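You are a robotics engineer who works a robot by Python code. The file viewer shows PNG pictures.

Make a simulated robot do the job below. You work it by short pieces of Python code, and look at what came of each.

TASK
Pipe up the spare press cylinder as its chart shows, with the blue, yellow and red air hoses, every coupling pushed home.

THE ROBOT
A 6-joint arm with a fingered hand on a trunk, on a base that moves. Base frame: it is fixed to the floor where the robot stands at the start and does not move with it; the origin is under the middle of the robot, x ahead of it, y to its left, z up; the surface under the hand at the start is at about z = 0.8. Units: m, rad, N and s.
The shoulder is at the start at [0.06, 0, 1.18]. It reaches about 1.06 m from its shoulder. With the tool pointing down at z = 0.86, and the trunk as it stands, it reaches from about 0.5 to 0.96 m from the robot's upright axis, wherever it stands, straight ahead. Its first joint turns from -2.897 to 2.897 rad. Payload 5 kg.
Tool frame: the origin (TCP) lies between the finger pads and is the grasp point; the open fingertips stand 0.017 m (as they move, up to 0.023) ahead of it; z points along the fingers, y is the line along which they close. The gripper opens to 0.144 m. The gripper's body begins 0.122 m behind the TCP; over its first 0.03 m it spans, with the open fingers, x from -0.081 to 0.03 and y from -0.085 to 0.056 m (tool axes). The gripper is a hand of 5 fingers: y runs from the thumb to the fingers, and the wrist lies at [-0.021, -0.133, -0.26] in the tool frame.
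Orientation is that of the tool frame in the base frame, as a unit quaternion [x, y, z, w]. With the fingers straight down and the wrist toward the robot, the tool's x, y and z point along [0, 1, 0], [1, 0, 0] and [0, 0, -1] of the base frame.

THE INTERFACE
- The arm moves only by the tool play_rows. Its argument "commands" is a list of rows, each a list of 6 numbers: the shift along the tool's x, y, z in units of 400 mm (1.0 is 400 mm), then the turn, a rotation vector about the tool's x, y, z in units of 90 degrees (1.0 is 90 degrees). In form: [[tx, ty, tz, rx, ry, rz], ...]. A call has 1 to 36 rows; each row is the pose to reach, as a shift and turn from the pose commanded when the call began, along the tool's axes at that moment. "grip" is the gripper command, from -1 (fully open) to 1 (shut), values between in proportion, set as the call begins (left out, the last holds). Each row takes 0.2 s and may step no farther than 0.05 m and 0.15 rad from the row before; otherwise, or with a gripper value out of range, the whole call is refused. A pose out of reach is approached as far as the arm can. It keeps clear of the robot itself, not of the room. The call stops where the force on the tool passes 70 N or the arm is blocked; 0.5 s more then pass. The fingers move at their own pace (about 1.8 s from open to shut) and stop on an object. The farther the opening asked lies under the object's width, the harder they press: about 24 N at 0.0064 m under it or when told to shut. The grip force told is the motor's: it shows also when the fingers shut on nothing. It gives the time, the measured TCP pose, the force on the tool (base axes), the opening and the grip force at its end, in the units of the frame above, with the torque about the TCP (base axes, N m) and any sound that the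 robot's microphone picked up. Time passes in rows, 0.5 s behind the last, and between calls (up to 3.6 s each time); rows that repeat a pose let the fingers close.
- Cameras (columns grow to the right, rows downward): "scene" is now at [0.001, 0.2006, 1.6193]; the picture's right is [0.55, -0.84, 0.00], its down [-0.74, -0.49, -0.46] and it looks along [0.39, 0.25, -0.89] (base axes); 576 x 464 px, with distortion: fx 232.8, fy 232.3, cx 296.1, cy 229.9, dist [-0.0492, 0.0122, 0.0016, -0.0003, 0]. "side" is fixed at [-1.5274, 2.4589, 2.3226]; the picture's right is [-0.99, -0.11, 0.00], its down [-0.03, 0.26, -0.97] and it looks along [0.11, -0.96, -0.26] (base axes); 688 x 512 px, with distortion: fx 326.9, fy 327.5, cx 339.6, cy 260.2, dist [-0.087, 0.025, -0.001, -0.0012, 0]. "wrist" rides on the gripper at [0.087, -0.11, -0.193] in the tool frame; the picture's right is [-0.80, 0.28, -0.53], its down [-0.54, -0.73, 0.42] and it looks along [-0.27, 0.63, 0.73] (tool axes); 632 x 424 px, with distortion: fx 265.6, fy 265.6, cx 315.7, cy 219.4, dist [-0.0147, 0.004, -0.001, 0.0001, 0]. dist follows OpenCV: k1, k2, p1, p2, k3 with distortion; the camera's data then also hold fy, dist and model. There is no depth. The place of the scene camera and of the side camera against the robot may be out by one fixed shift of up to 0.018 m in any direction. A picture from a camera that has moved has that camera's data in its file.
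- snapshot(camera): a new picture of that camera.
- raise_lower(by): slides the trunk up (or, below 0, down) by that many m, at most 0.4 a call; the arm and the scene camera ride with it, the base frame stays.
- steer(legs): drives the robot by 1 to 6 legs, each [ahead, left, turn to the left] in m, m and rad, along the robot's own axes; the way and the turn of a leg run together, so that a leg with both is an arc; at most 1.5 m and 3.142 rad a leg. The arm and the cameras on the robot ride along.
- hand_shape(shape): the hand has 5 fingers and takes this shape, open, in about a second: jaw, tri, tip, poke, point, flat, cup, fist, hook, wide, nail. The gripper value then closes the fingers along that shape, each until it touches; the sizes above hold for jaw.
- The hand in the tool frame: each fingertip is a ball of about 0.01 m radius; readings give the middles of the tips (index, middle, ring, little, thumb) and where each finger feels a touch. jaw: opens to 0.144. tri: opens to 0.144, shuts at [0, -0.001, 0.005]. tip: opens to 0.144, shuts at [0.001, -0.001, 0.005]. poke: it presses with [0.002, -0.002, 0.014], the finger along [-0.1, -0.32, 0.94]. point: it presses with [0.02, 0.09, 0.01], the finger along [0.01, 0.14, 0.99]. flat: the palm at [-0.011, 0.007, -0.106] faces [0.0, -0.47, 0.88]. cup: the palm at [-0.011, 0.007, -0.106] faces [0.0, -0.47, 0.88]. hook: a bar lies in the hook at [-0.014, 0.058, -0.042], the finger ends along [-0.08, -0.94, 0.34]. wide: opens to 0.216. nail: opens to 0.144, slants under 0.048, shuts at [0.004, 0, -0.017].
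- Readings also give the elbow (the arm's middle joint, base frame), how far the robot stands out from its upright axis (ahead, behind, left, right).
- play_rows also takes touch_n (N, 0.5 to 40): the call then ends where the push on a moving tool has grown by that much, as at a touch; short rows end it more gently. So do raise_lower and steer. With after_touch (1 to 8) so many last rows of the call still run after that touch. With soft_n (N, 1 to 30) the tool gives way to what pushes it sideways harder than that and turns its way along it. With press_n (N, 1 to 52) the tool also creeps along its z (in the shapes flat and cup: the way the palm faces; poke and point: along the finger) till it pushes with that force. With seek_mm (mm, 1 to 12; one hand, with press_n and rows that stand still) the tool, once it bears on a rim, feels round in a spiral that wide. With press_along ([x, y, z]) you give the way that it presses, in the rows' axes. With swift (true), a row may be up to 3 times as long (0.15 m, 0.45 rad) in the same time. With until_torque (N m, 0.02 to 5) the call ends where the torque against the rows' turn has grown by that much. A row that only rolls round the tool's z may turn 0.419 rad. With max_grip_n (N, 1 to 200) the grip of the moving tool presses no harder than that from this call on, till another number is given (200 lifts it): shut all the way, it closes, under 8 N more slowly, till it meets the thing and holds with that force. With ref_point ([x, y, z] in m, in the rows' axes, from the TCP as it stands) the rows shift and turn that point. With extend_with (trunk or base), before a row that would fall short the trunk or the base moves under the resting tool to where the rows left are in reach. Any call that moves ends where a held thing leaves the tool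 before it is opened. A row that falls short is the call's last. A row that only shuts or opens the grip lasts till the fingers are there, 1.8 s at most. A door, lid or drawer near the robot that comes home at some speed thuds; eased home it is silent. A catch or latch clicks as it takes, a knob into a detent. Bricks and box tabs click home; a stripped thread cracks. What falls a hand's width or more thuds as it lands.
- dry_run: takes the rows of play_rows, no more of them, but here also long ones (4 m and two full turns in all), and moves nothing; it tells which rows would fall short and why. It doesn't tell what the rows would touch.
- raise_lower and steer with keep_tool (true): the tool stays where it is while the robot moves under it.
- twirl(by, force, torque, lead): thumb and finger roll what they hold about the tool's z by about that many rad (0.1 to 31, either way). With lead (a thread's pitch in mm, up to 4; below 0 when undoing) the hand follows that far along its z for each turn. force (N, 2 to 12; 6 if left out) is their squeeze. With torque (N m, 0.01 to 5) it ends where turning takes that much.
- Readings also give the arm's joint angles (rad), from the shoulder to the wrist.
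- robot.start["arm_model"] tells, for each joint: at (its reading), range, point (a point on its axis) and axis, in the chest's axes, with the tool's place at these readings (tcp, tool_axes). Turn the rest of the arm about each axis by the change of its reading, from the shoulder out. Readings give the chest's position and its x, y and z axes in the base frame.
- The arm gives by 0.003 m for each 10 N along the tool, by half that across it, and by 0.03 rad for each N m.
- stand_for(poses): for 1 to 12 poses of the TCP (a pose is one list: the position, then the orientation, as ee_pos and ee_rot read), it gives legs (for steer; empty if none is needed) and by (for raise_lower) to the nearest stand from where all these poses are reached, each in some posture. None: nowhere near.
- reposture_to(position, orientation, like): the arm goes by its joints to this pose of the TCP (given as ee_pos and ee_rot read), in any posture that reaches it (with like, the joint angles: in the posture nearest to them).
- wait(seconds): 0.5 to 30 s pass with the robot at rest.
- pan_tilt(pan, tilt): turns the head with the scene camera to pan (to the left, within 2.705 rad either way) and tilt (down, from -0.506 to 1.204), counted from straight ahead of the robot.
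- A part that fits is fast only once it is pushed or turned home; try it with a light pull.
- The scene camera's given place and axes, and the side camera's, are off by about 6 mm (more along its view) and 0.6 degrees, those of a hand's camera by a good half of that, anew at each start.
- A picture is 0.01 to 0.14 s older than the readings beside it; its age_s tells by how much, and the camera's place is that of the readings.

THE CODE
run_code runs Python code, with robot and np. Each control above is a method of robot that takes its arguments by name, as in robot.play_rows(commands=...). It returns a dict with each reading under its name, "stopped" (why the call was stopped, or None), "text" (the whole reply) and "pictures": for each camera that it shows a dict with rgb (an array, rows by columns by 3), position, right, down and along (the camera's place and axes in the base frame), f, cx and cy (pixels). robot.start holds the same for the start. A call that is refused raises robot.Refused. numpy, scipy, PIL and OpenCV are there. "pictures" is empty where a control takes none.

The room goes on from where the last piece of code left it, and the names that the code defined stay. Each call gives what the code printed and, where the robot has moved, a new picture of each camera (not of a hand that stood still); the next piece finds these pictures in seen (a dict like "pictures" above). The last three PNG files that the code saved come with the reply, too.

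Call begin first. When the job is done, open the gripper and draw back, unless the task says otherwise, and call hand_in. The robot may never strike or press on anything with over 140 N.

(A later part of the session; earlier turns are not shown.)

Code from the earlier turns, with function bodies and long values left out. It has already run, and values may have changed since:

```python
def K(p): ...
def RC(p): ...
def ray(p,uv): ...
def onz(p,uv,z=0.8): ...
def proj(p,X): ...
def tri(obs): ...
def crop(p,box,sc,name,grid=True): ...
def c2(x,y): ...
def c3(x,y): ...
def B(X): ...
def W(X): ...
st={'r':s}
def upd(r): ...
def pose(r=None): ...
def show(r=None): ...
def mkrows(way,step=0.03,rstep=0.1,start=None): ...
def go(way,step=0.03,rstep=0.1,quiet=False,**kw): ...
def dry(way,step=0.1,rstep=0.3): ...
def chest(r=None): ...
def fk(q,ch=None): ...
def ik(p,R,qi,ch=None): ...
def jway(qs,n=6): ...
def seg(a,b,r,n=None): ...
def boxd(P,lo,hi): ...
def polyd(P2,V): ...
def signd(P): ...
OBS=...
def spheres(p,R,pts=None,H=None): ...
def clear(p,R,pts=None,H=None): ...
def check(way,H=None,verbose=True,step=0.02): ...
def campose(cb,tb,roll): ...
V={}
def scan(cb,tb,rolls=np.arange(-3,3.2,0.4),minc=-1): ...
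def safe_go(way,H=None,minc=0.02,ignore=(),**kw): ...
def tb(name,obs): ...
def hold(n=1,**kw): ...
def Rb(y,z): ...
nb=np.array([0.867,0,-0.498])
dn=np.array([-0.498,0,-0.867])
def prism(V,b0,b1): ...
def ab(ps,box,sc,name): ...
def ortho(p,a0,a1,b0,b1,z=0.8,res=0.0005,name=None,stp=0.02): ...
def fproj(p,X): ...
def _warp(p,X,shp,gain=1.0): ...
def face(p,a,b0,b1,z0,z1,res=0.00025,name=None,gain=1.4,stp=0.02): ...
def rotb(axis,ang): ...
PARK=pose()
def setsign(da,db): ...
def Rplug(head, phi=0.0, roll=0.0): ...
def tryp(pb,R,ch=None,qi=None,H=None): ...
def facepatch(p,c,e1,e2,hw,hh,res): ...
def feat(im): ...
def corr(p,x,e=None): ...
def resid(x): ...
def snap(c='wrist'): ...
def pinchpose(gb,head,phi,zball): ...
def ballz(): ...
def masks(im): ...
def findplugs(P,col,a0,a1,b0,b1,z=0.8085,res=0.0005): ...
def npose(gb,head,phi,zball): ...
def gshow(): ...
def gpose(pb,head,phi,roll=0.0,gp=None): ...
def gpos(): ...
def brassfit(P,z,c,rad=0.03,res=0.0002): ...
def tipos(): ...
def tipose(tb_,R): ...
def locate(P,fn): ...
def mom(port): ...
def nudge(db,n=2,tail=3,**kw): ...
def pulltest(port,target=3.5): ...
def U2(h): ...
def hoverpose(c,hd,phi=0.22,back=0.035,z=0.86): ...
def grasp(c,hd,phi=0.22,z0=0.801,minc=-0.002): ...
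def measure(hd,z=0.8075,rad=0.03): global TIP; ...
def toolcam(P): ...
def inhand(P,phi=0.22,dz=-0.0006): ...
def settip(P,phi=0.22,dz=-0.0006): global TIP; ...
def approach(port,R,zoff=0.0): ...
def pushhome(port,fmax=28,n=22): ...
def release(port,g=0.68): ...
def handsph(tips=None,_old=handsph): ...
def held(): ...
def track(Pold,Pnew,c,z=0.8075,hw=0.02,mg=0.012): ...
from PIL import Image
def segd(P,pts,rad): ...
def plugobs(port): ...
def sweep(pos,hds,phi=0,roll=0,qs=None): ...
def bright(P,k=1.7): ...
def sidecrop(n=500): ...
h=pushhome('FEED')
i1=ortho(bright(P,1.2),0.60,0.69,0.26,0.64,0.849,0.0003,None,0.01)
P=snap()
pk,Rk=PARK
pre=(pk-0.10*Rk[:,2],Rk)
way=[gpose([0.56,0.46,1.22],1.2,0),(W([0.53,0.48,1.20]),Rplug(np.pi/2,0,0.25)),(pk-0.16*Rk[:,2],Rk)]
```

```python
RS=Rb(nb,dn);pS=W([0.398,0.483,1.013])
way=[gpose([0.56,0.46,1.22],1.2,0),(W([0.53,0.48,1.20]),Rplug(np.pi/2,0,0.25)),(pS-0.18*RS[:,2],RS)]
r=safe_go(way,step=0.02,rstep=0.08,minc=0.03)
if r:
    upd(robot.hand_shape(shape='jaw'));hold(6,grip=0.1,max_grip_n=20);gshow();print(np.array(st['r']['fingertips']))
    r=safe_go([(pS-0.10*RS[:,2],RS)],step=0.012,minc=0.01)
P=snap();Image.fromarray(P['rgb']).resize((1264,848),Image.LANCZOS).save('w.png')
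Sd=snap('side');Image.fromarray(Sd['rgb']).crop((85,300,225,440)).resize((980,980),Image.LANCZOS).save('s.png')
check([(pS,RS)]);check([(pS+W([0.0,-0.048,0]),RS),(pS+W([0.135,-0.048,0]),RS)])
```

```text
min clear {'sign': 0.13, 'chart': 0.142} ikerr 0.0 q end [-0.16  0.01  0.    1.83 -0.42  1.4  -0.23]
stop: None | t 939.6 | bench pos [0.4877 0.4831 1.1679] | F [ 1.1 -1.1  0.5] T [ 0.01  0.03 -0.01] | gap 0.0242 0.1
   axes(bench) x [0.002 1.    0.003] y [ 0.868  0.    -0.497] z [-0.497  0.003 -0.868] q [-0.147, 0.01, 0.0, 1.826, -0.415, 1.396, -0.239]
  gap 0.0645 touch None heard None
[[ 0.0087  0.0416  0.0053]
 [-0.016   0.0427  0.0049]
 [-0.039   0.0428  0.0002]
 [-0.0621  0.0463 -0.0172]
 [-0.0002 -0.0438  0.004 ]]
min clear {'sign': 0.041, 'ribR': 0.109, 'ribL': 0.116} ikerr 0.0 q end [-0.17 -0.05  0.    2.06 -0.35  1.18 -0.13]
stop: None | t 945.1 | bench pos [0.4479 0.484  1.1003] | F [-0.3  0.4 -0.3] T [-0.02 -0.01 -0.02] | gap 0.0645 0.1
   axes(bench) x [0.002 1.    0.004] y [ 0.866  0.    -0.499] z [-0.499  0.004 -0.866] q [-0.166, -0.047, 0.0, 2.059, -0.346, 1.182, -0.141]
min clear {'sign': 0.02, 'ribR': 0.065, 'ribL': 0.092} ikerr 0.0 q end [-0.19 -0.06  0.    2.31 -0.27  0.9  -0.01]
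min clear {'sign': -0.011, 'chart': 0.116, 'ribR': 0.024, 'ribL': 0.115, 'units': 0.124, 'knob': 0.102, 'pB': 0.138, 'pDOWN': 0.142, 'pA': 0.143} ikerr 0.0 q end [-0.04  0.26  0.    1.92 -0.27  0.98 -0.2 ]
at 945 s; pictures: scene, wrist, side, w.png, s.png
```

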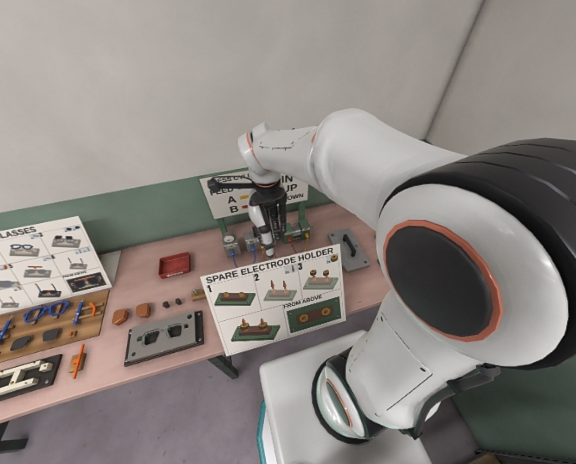

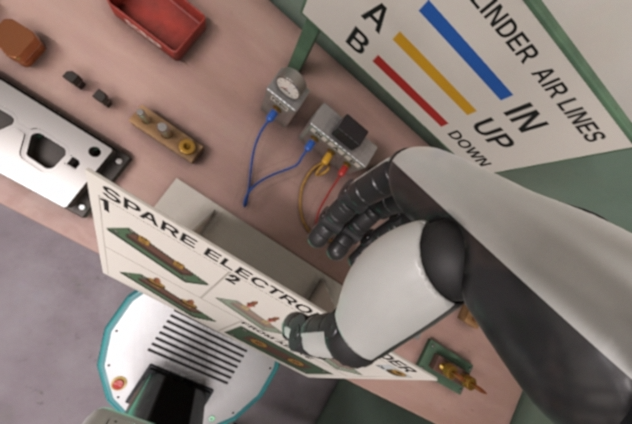

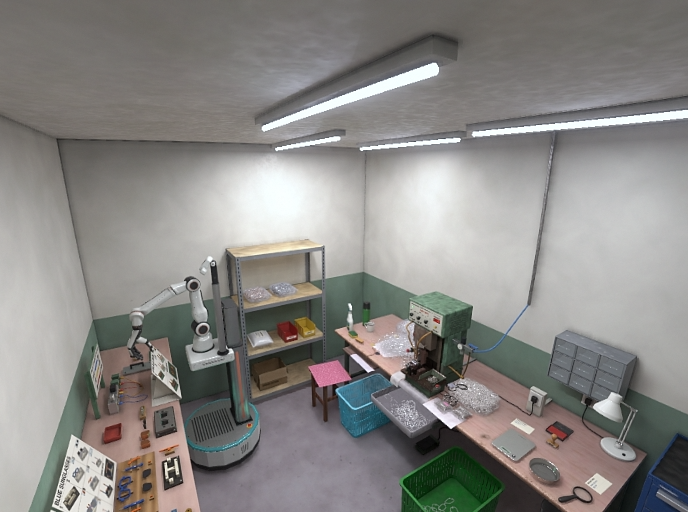

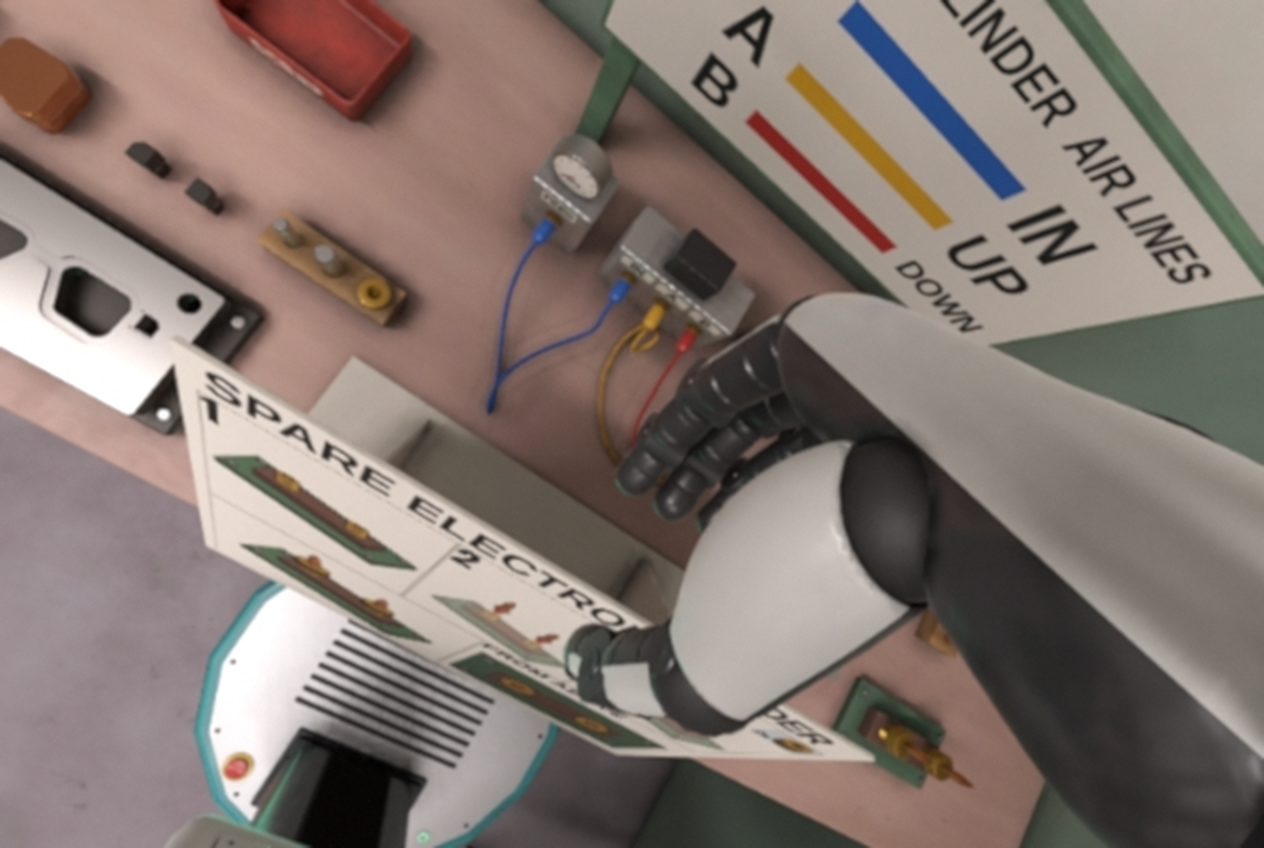

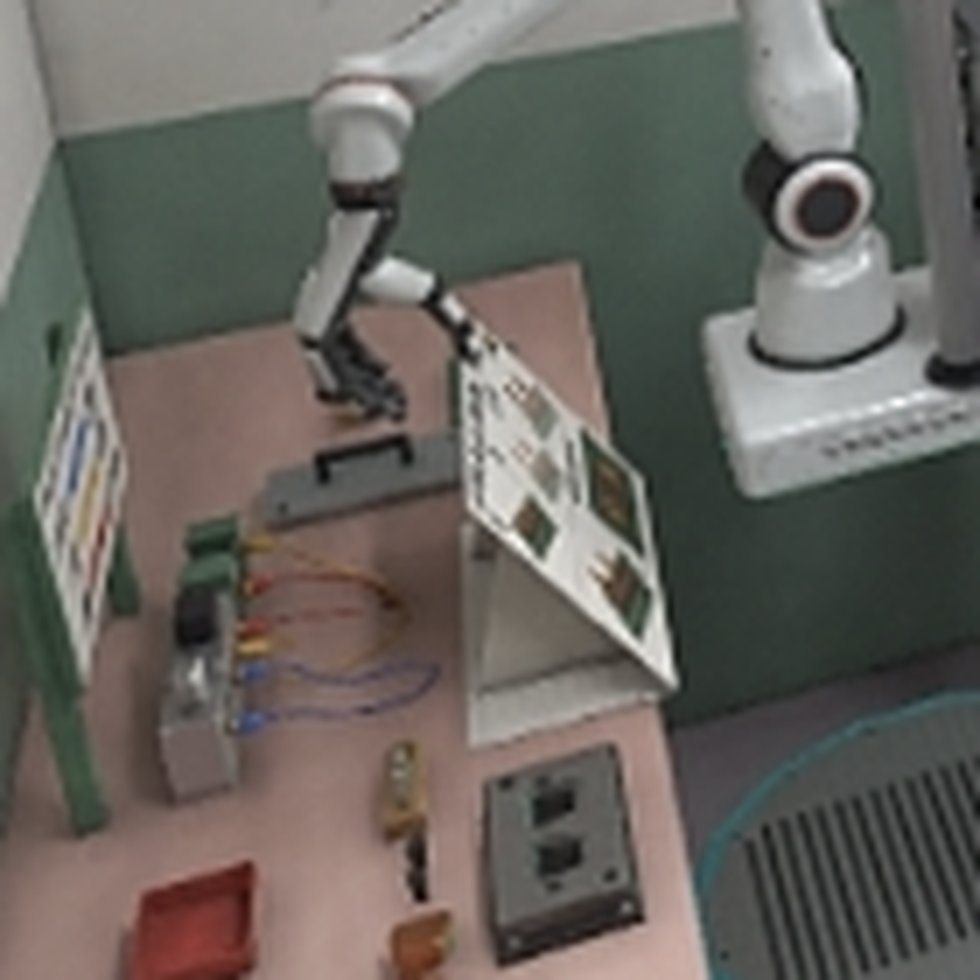

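```python
V['s0']=P;Sc0=snap('scene')
# top corners of the sign from two cameras
print('TL',B(tri([(P,(86.5,168.5)),(Sc0,(200.3,276))])[0]),'TR',B(tri([(P,(437,380)),(Sc0,(339.5,244))])[0]))
r=go([(pS,RS)],step=0.006,touch_n=2.5)
if not r['stopped']:
    hold(10,grip=1,max_grip_n=20);gshow();show()
P=snap();Image.fromarray(P['rgb']).resize((1264,848),Image.LANCZOS).save('w.png');V['s1']=P
Sd=snap('side');Image.fromarray(Sd['rgb']).crop((85,300,225,440)).resize((980,980),Image.LANCZOS).save('s.png')
```

```text
TL [0.426  0.6852 1.0589] TR [0.4174 0.2586 1.0575]
stop: None | t 949.7 | bench pos [0.3978 0.481  1.0144] | F [-1.   0.7  0.3] T [-0.01  0.01  0.  ] | gap 0.0645 0.1
   axes(bench) x [-0.004  1.    -0.004] y [ 0.866  0.002 -0.5  ] z [-0.5   -0.005 -0.866] q [-0.187, -0.061, 0.0, 2.309, -0.274, 0.901, -0.024]
  gap 0.0004 touch [[0.0072, -0.0007, 0.0049], [-0.0153, -0.0005, 0.0058], [-0.0394, -0.0014, 0.0012], None, [-0.0004, -0.0028, 0.0034]] heard None
stop: None | t 954.2 | bench pos [0.3981 0.4809 1.0145] | F [ 0.7 -1.2 -0.2] T [ 0.13 -0.01  0.06] | gap 0.0004 20.0
   axes(bench) x [-0.005  1.     0.001] y [ 0.866  0.005 -0.499] z [-0.499 -0.002 -0.866] q [-0.185, -0.061, 0.0, 2.311, -0.267, 0.899, -0.033]
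at 954 s; pictures: scene, wrist, side, w.png, s.png
```

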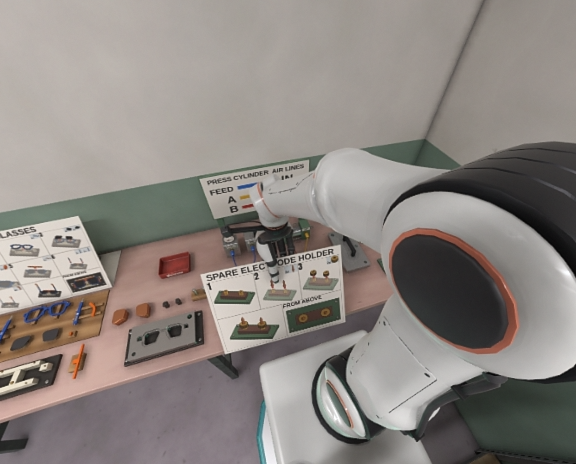

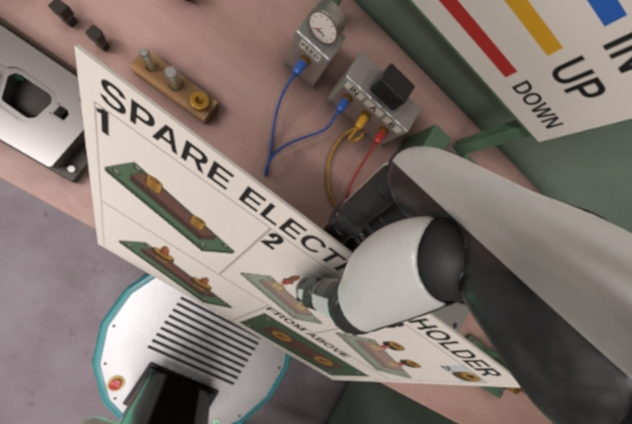

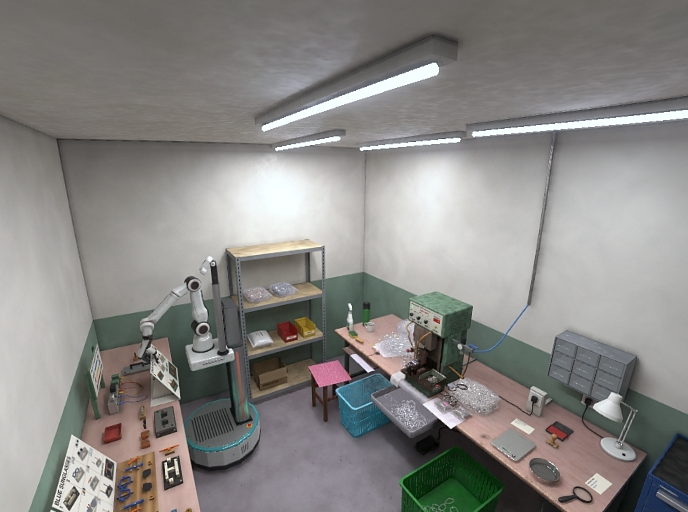

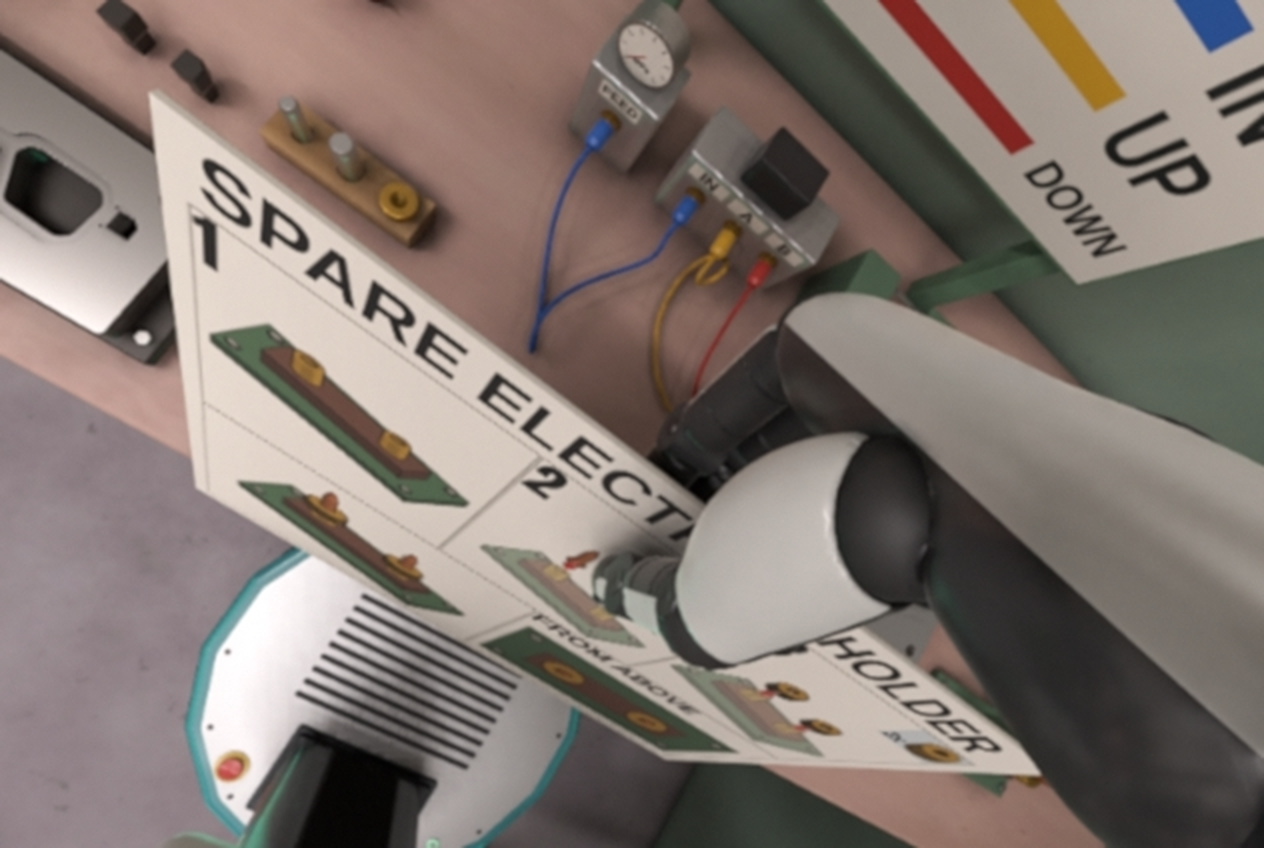

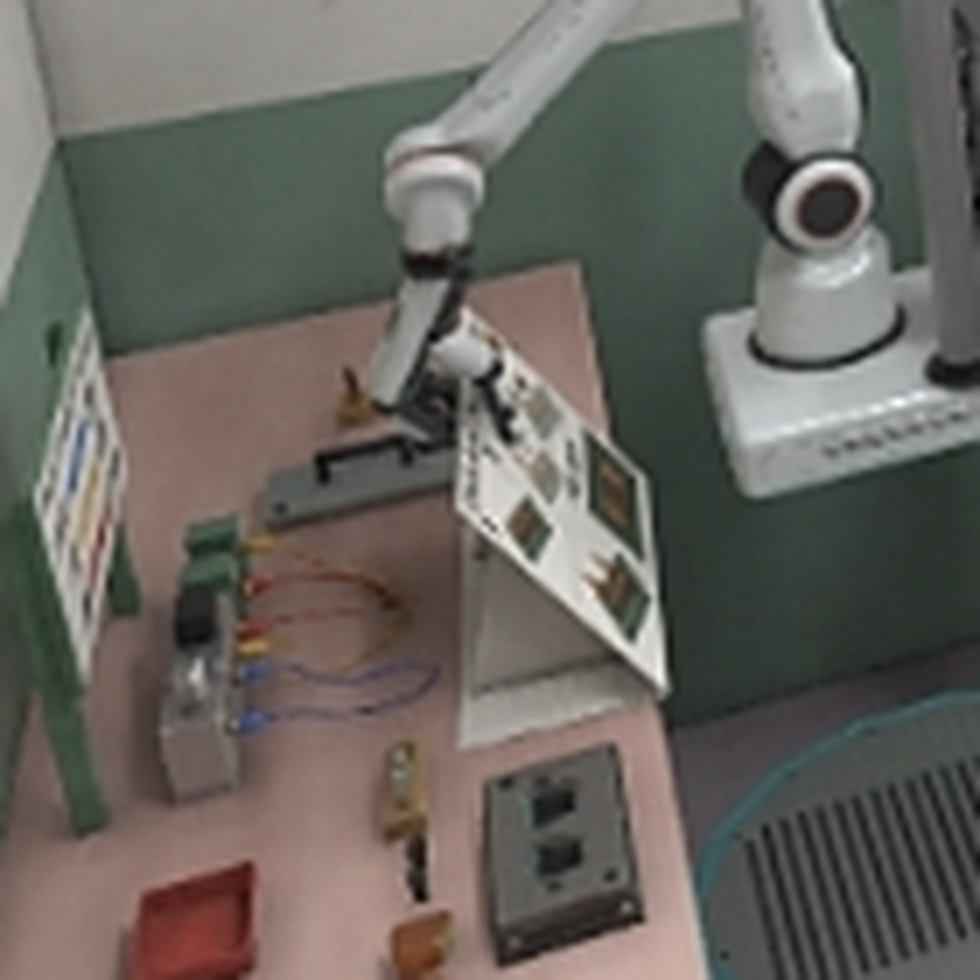

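```python
p_,R_=pose()
r=go([(p_+W([0,-0.048,0.001]),R_)],step=0.003,touch_n=6);gshow()
P=snap();V['s2']=P
Image.fromarray(P['rgb']).resize((1264,848),Image.LANCZOS).save('w.png')
ortho(P,0.38,0.48,0.18,0.70,1.059,0.0004,'o.png',0.02)
Sd=snap('side');Image.fromarray(Sd['rgb']).crop((85,300,225,440)).resize((980,980),Image.LANCZOS).save('s.png')
```

```text
stop: None | t 958.1 | bench pos [0.3964 0.4341 1.0137] | F [-0.7  0.6 -0.3] T [ 0.09 -0.07 -0.03] | gap 0.0004 19.8
   axes(bench) x [-0.001  1.     0.001] y [ 0.867  0.001 -0.498] z [-0.498  0.    -0.867] q [-0.052, -0.082, 0.0, 2.33, -0.244, 0.897, -0.176]
  gap 0.0004 touch [[0.0094, 0.0013, 0.0048], [-0.0156, -0.002, 0.0046], [-0.0374, -0.0041, -0.0019], None, [0.0004, -0.0022, 0.0044]] heard None
at 958 s; pictures: scene, wrist, side, w.png, o.png, s.png
```

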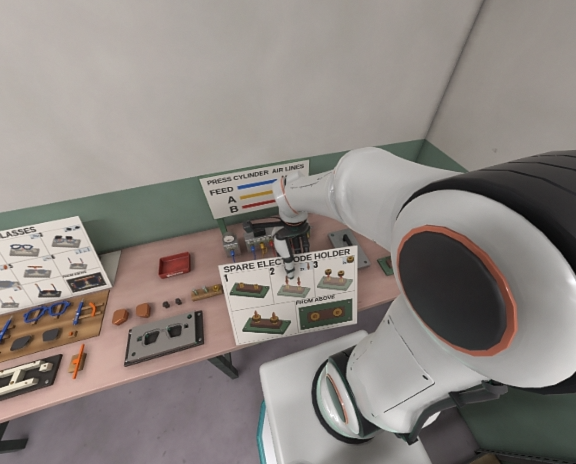

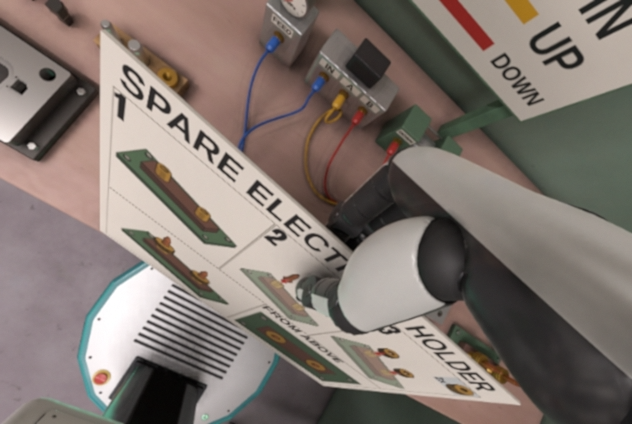

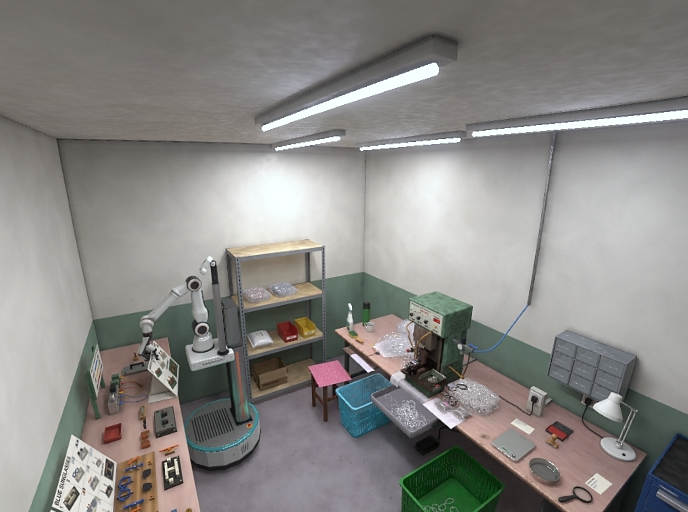

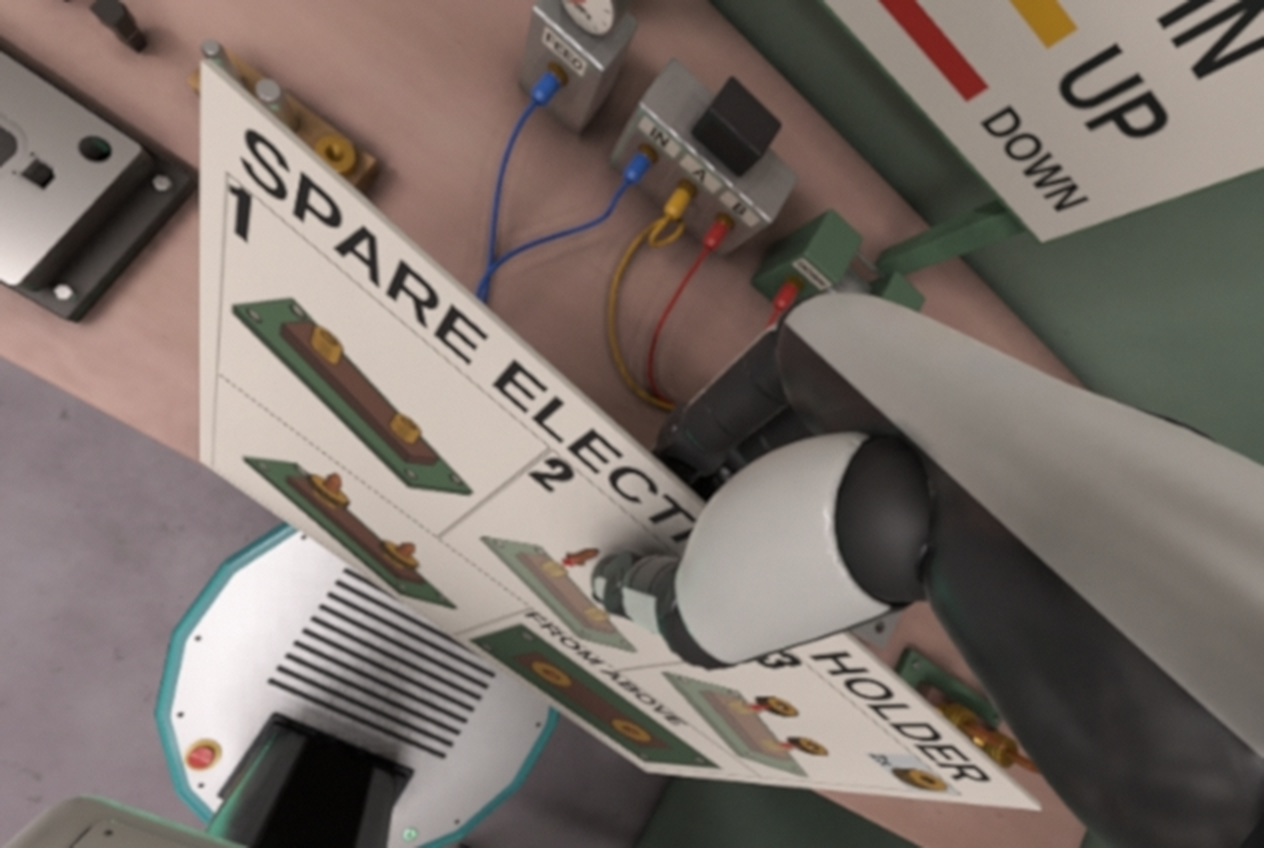

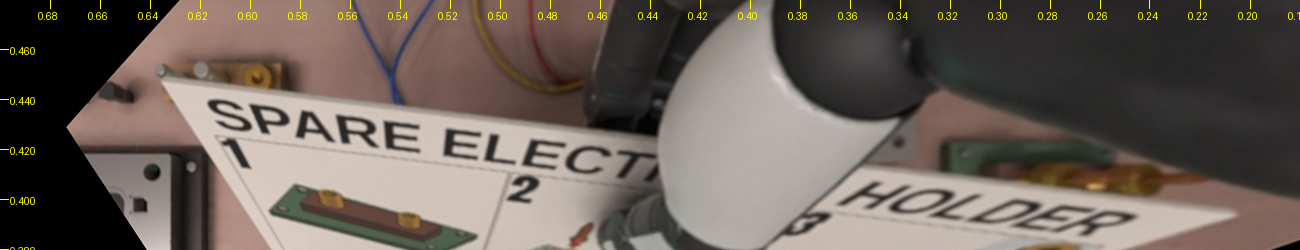

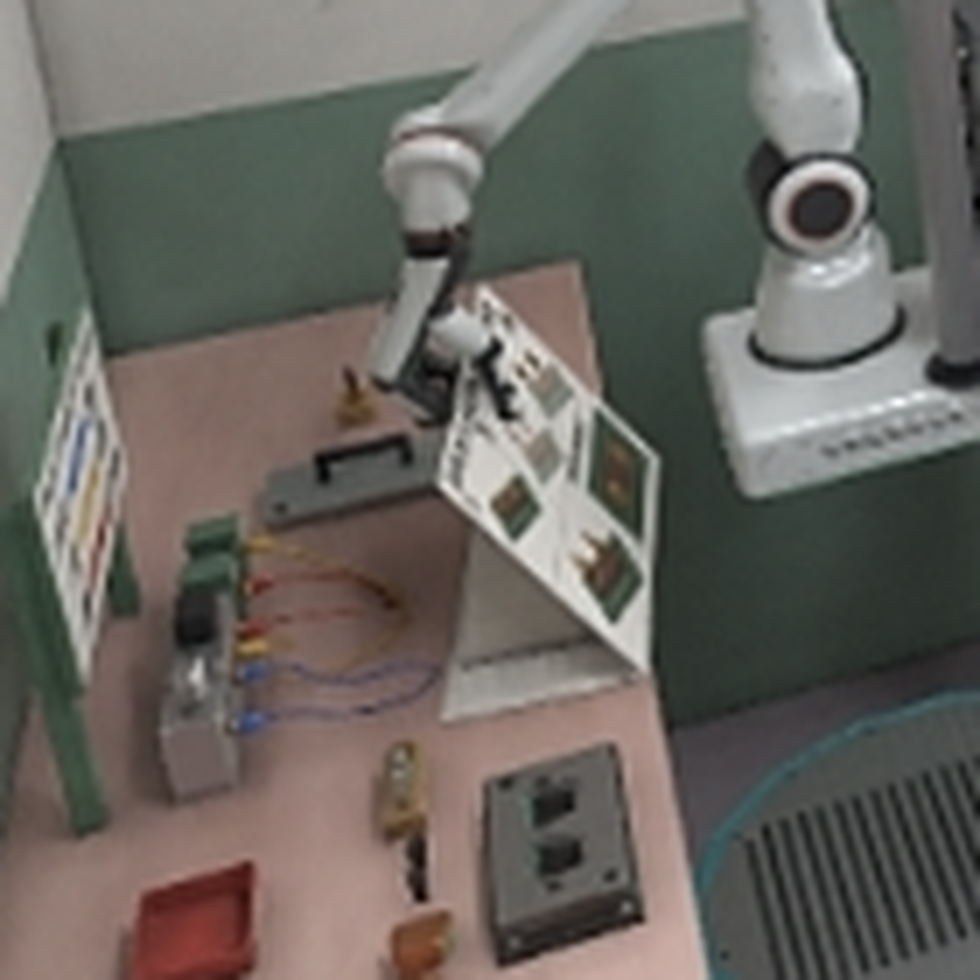

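```python
def signview(tag):
    P=snap();V[tag]=P
    Image.fromarray(P['rgb']).resize((1264,848),Image.LANCZOS).save('w.png')
    a_=B(pose()[0])[0]
    ortho(P,a_-0.03,a_+0.08,0.18,0.70,1.059,0.0004,'o.png',0.02)
    Sd=snap('side');Image.fromarray(Sd['rgb']).crop((85,310,205,430)).resize((960,960),Image.LANCZOS).save('s.png')
p_,R_=pose()
r=go([(p_+W([0.015,0,0]),rotb([0,0,1],0.12)@R_)],step=0.002,rstep=0.01,touch_n=6);gshow()
signview('s3')
```

```text
stop: None | t 961.0 | bench pos [0.4119 0.4348 1.014 ] | F [ 0.8 -0.3  0.4] T [ 0.04 -0.   -0.03] | gap 0.0004 19.6
   axes(bench) x [-0.126  0.992 -0.001] y [ 0.859  0.109 -0.5  ] z [-0.496 -0.064 -0.866] q [-0.054, -0.031, 0.0, 2.278, -0.227, 0.901, -0.311]
  gap 0.0004 touch [[0.0096, 0.0009, 0.0054], [-0.015, -0.0016, 0.005], [-0.0376, -0.004, -0.0015], None, [-0.0007, -0.0034, 0.0037]] heard None
at 961 s; pictures: scene, wrist, side, w.png, o.png, s.png
```

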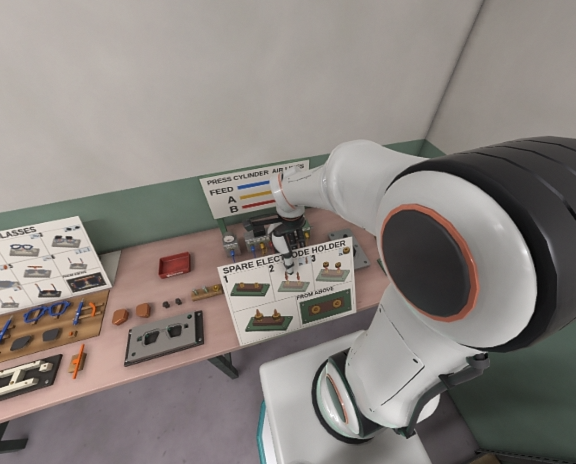

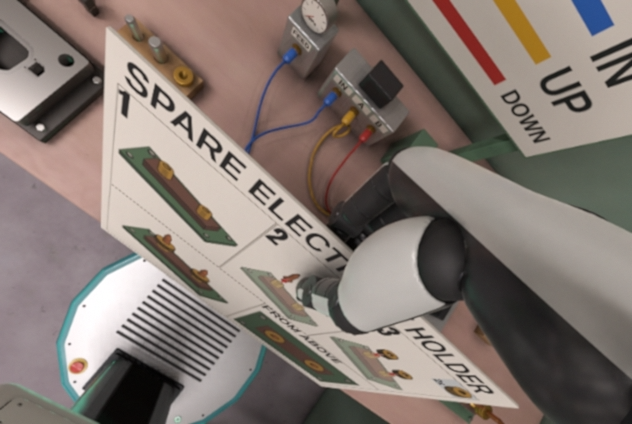

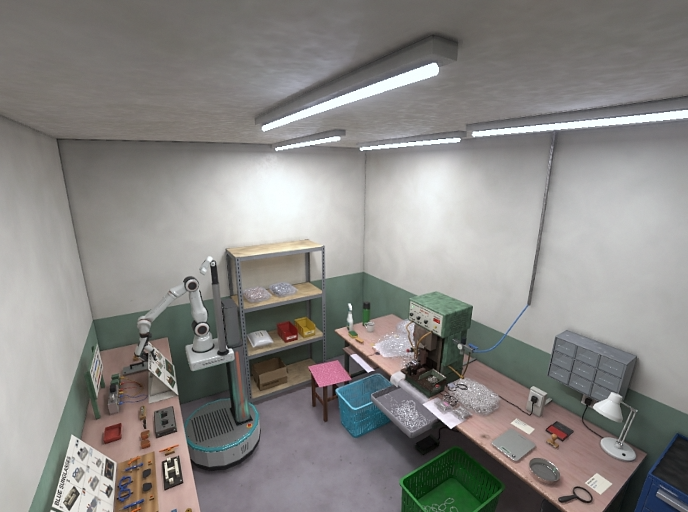

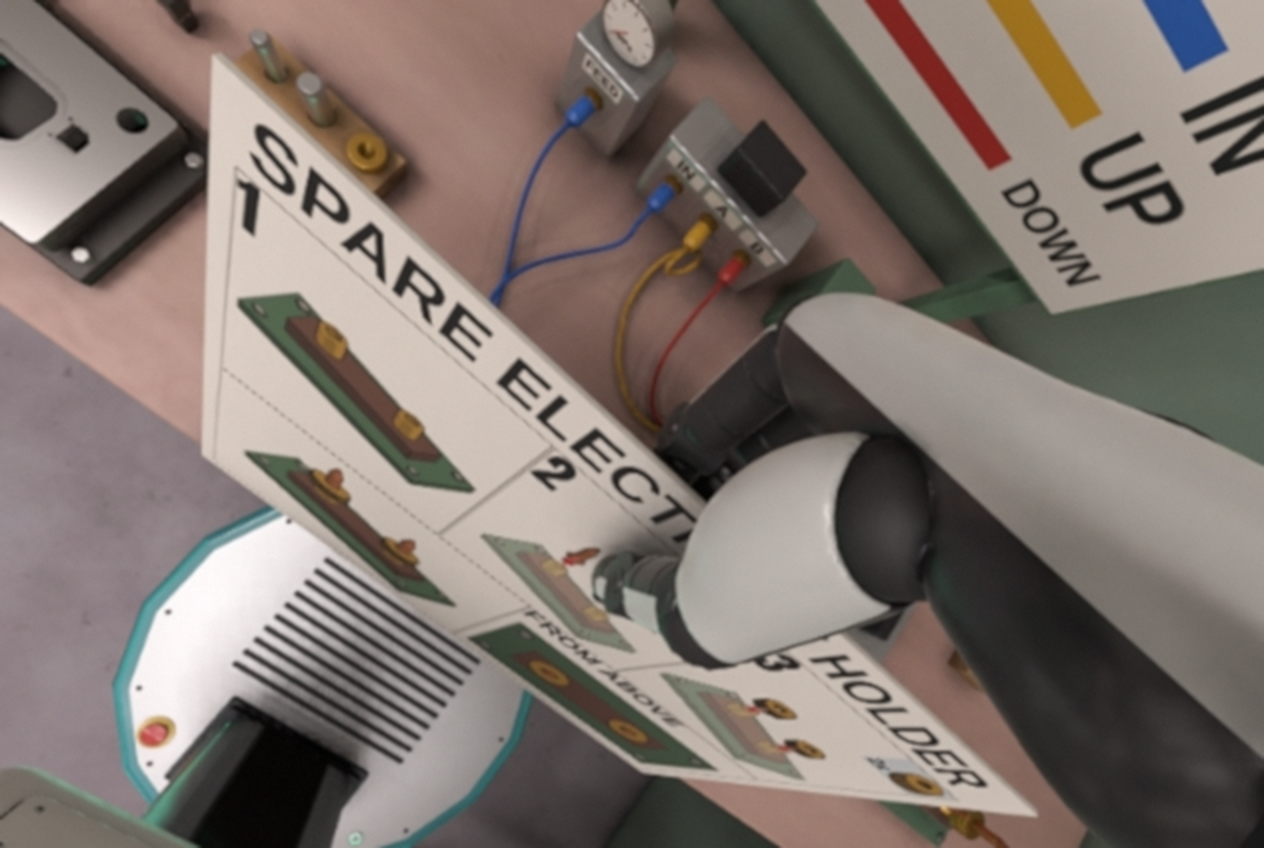

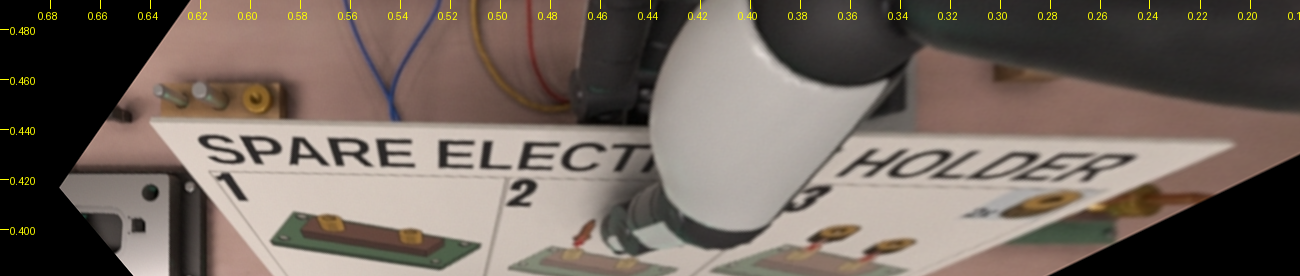

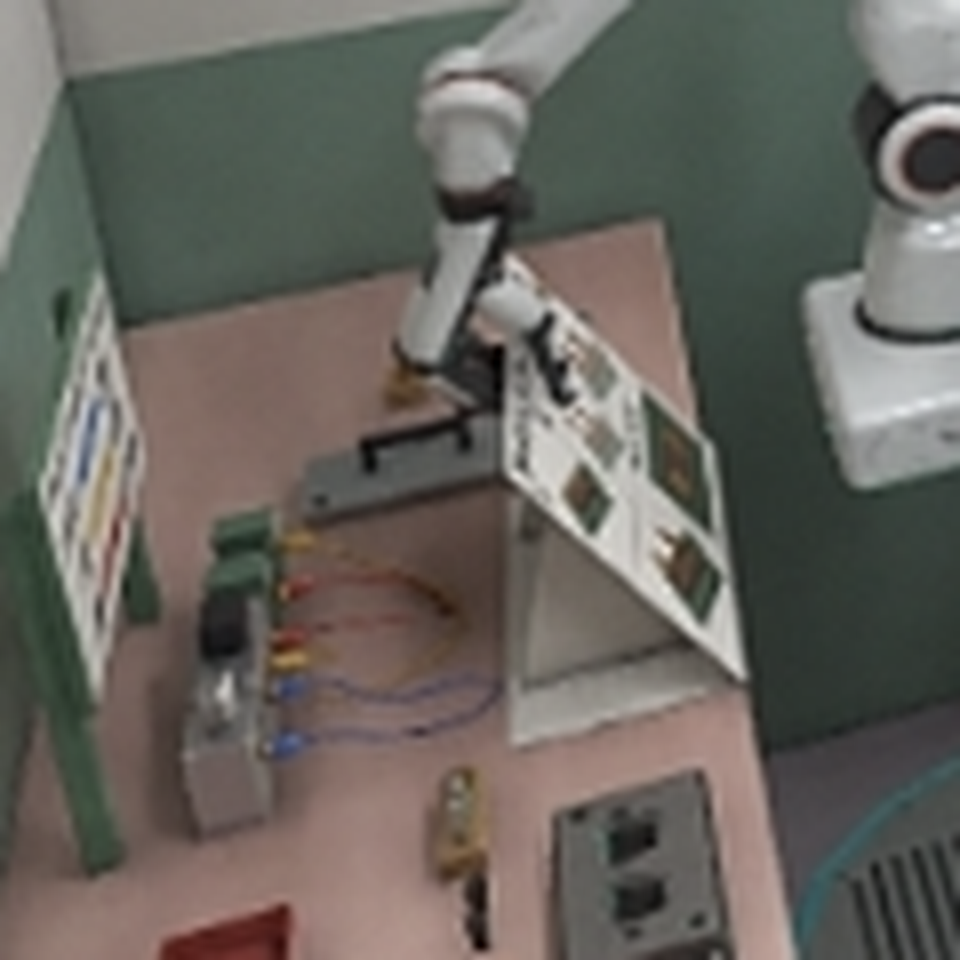

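```python
p_,R_=pose()
r=go([(p_+W([0.05,0.003,0]),rotb([0,0,1],0.015)@R_)],step=0.002,rstep=0.01,touch_n=5);gshow()
signview('s4')
```

```text
stop: None | t 967.3 | bench pos [0.4628 0.4366 1.0151] | F [-0.1  0.6 -0.4] T [ 0.   -0.01  0.03] | gap 0.0004 20.2
   axes(bench) x [-0.137  0.991 -0.009] y [ 0.856  0.114 -0.504] z [-0.498 -0.076 -0.864] q [-0.059, 0.099, 0.0, 2.124, -0.244, 0.93, -0.321]
  gap 0.0004 touch [[0.0094, 0.0013, 0.0048], [-0.0143, -0.0023, 0.005], [-0.0381, -0.004, 0.0], None, [-0.0016, -0.0033, 0.0036]] heard None
at 967 s; pictures: scene, wrist, side, w.png, o.png, s.png
```

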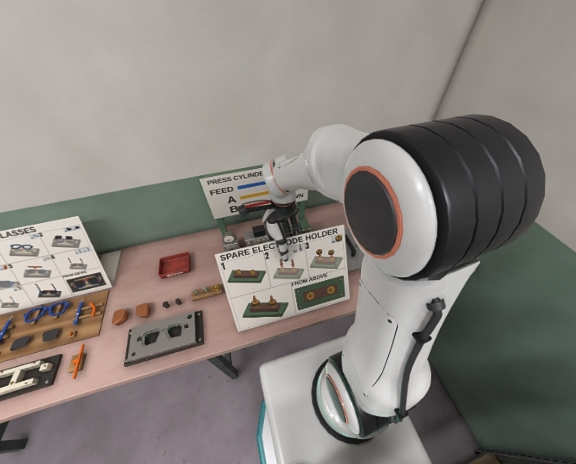

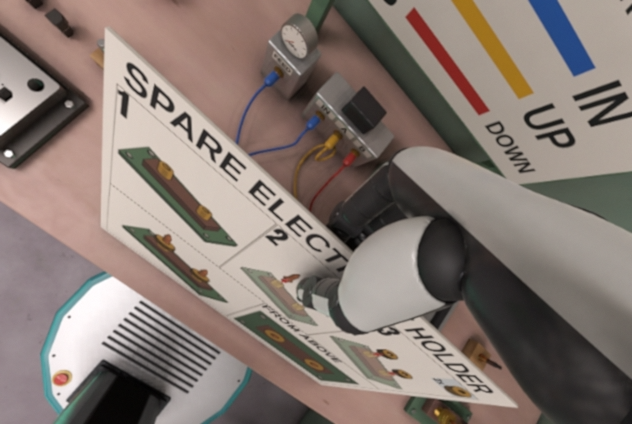

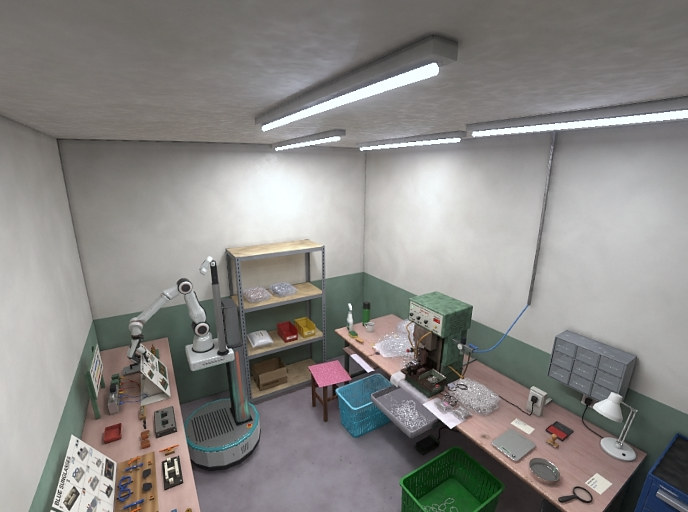

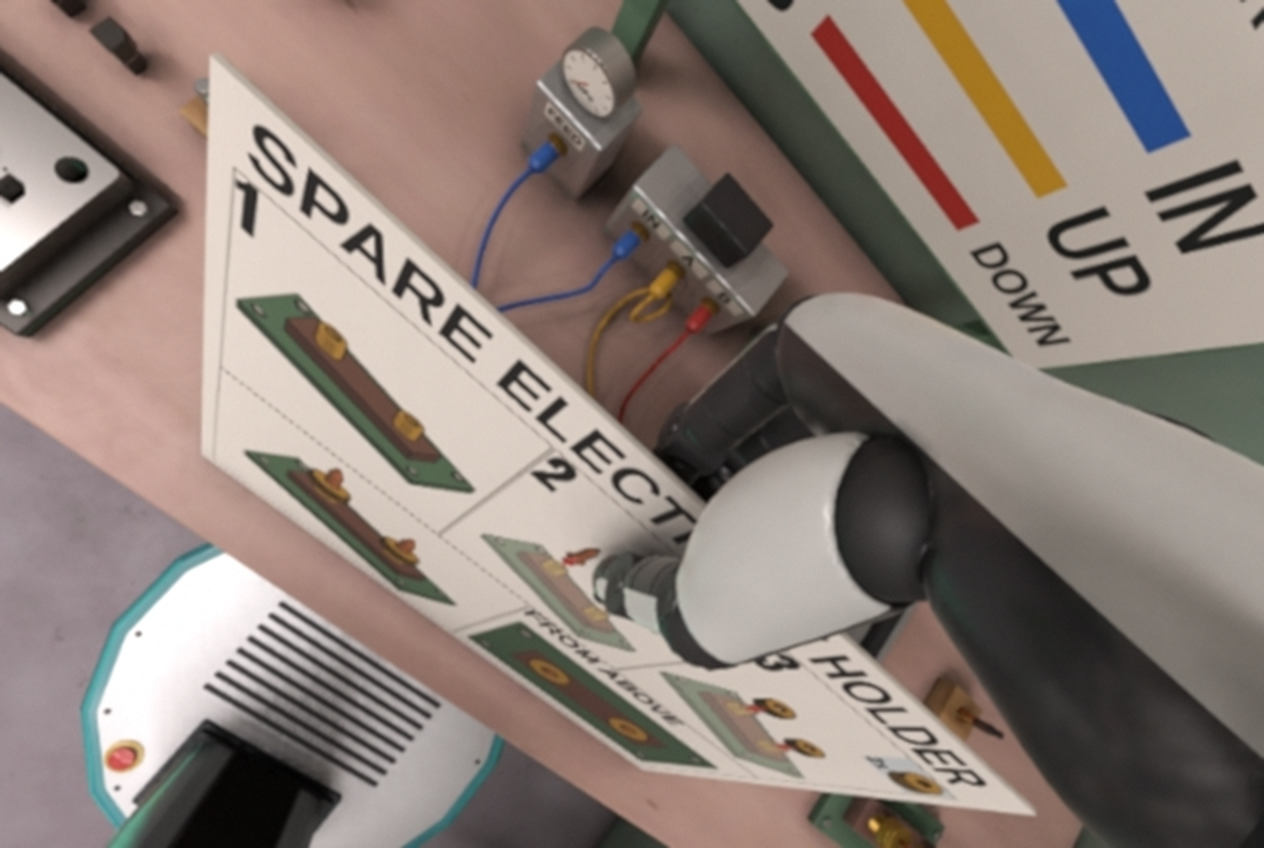

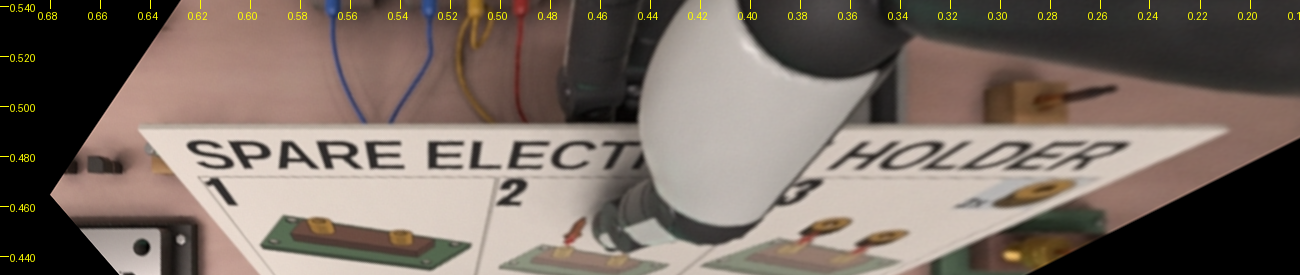

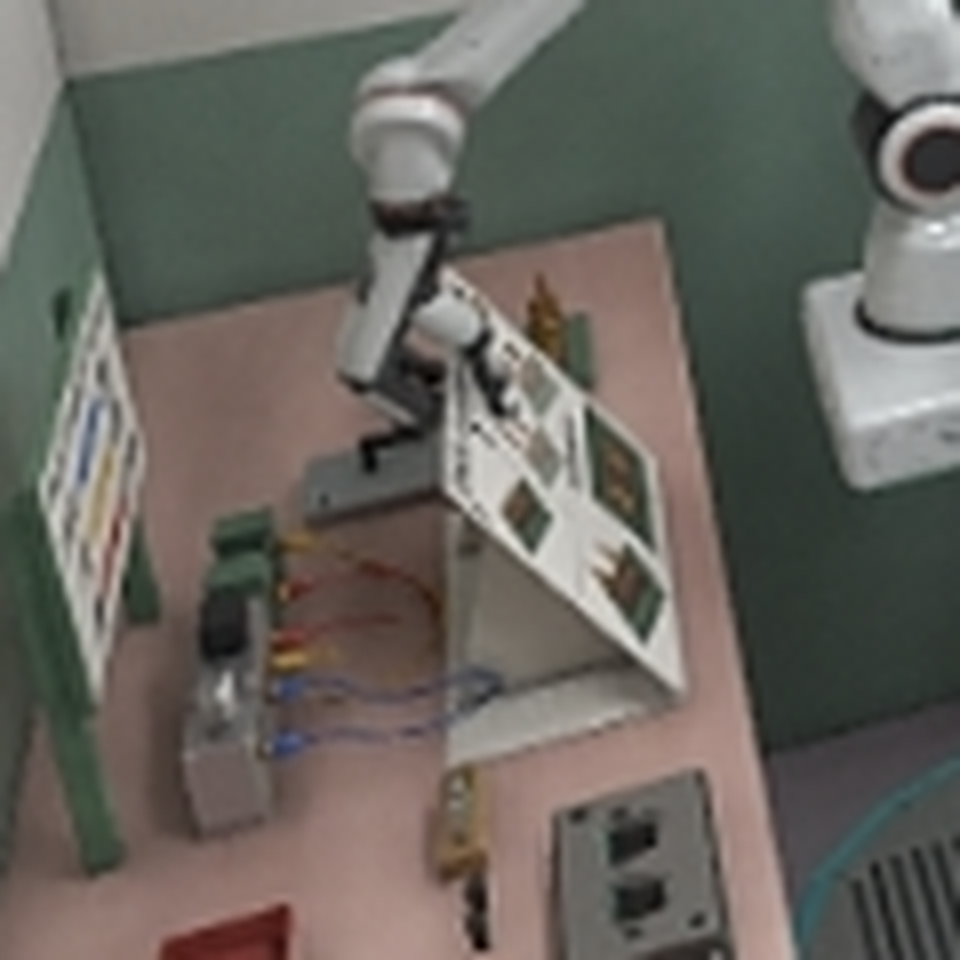

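```python
p_,R_=pose()
r=go([(p_+W([0.035,0.0,-0.001]),R_)],step=0.0015,touch_n=4);gshow()
signview('s5')
```

```text
stop: None | t 972.4 | bench pos [0.4975 0.4374 1.014 ] | F [-0.9 -0.2  0. ] T [ 0.02 -0.05 -0.01] | gap 0.0004 20.0
   axes(bench) x [-0.143  0.99  -0.008] y [ 0.855  0.119 -0.505] z [-0.499 -0.079 -0.863] q [-0.056, 0.188, 0.0, 2.014, -0.25, 0.955, -0.339]
  gap 0.0004 touch [[0.0098, 0.001, 0.0045], [-0.0153, -0.0016, 0.0052], [-0.0376, -0.0044, 0.0], None, [-0.0003, -0.0036, 0.0038]] heard None
at 972 s; pictures: scene, wrist, side, w.png, o.png, s.png
```

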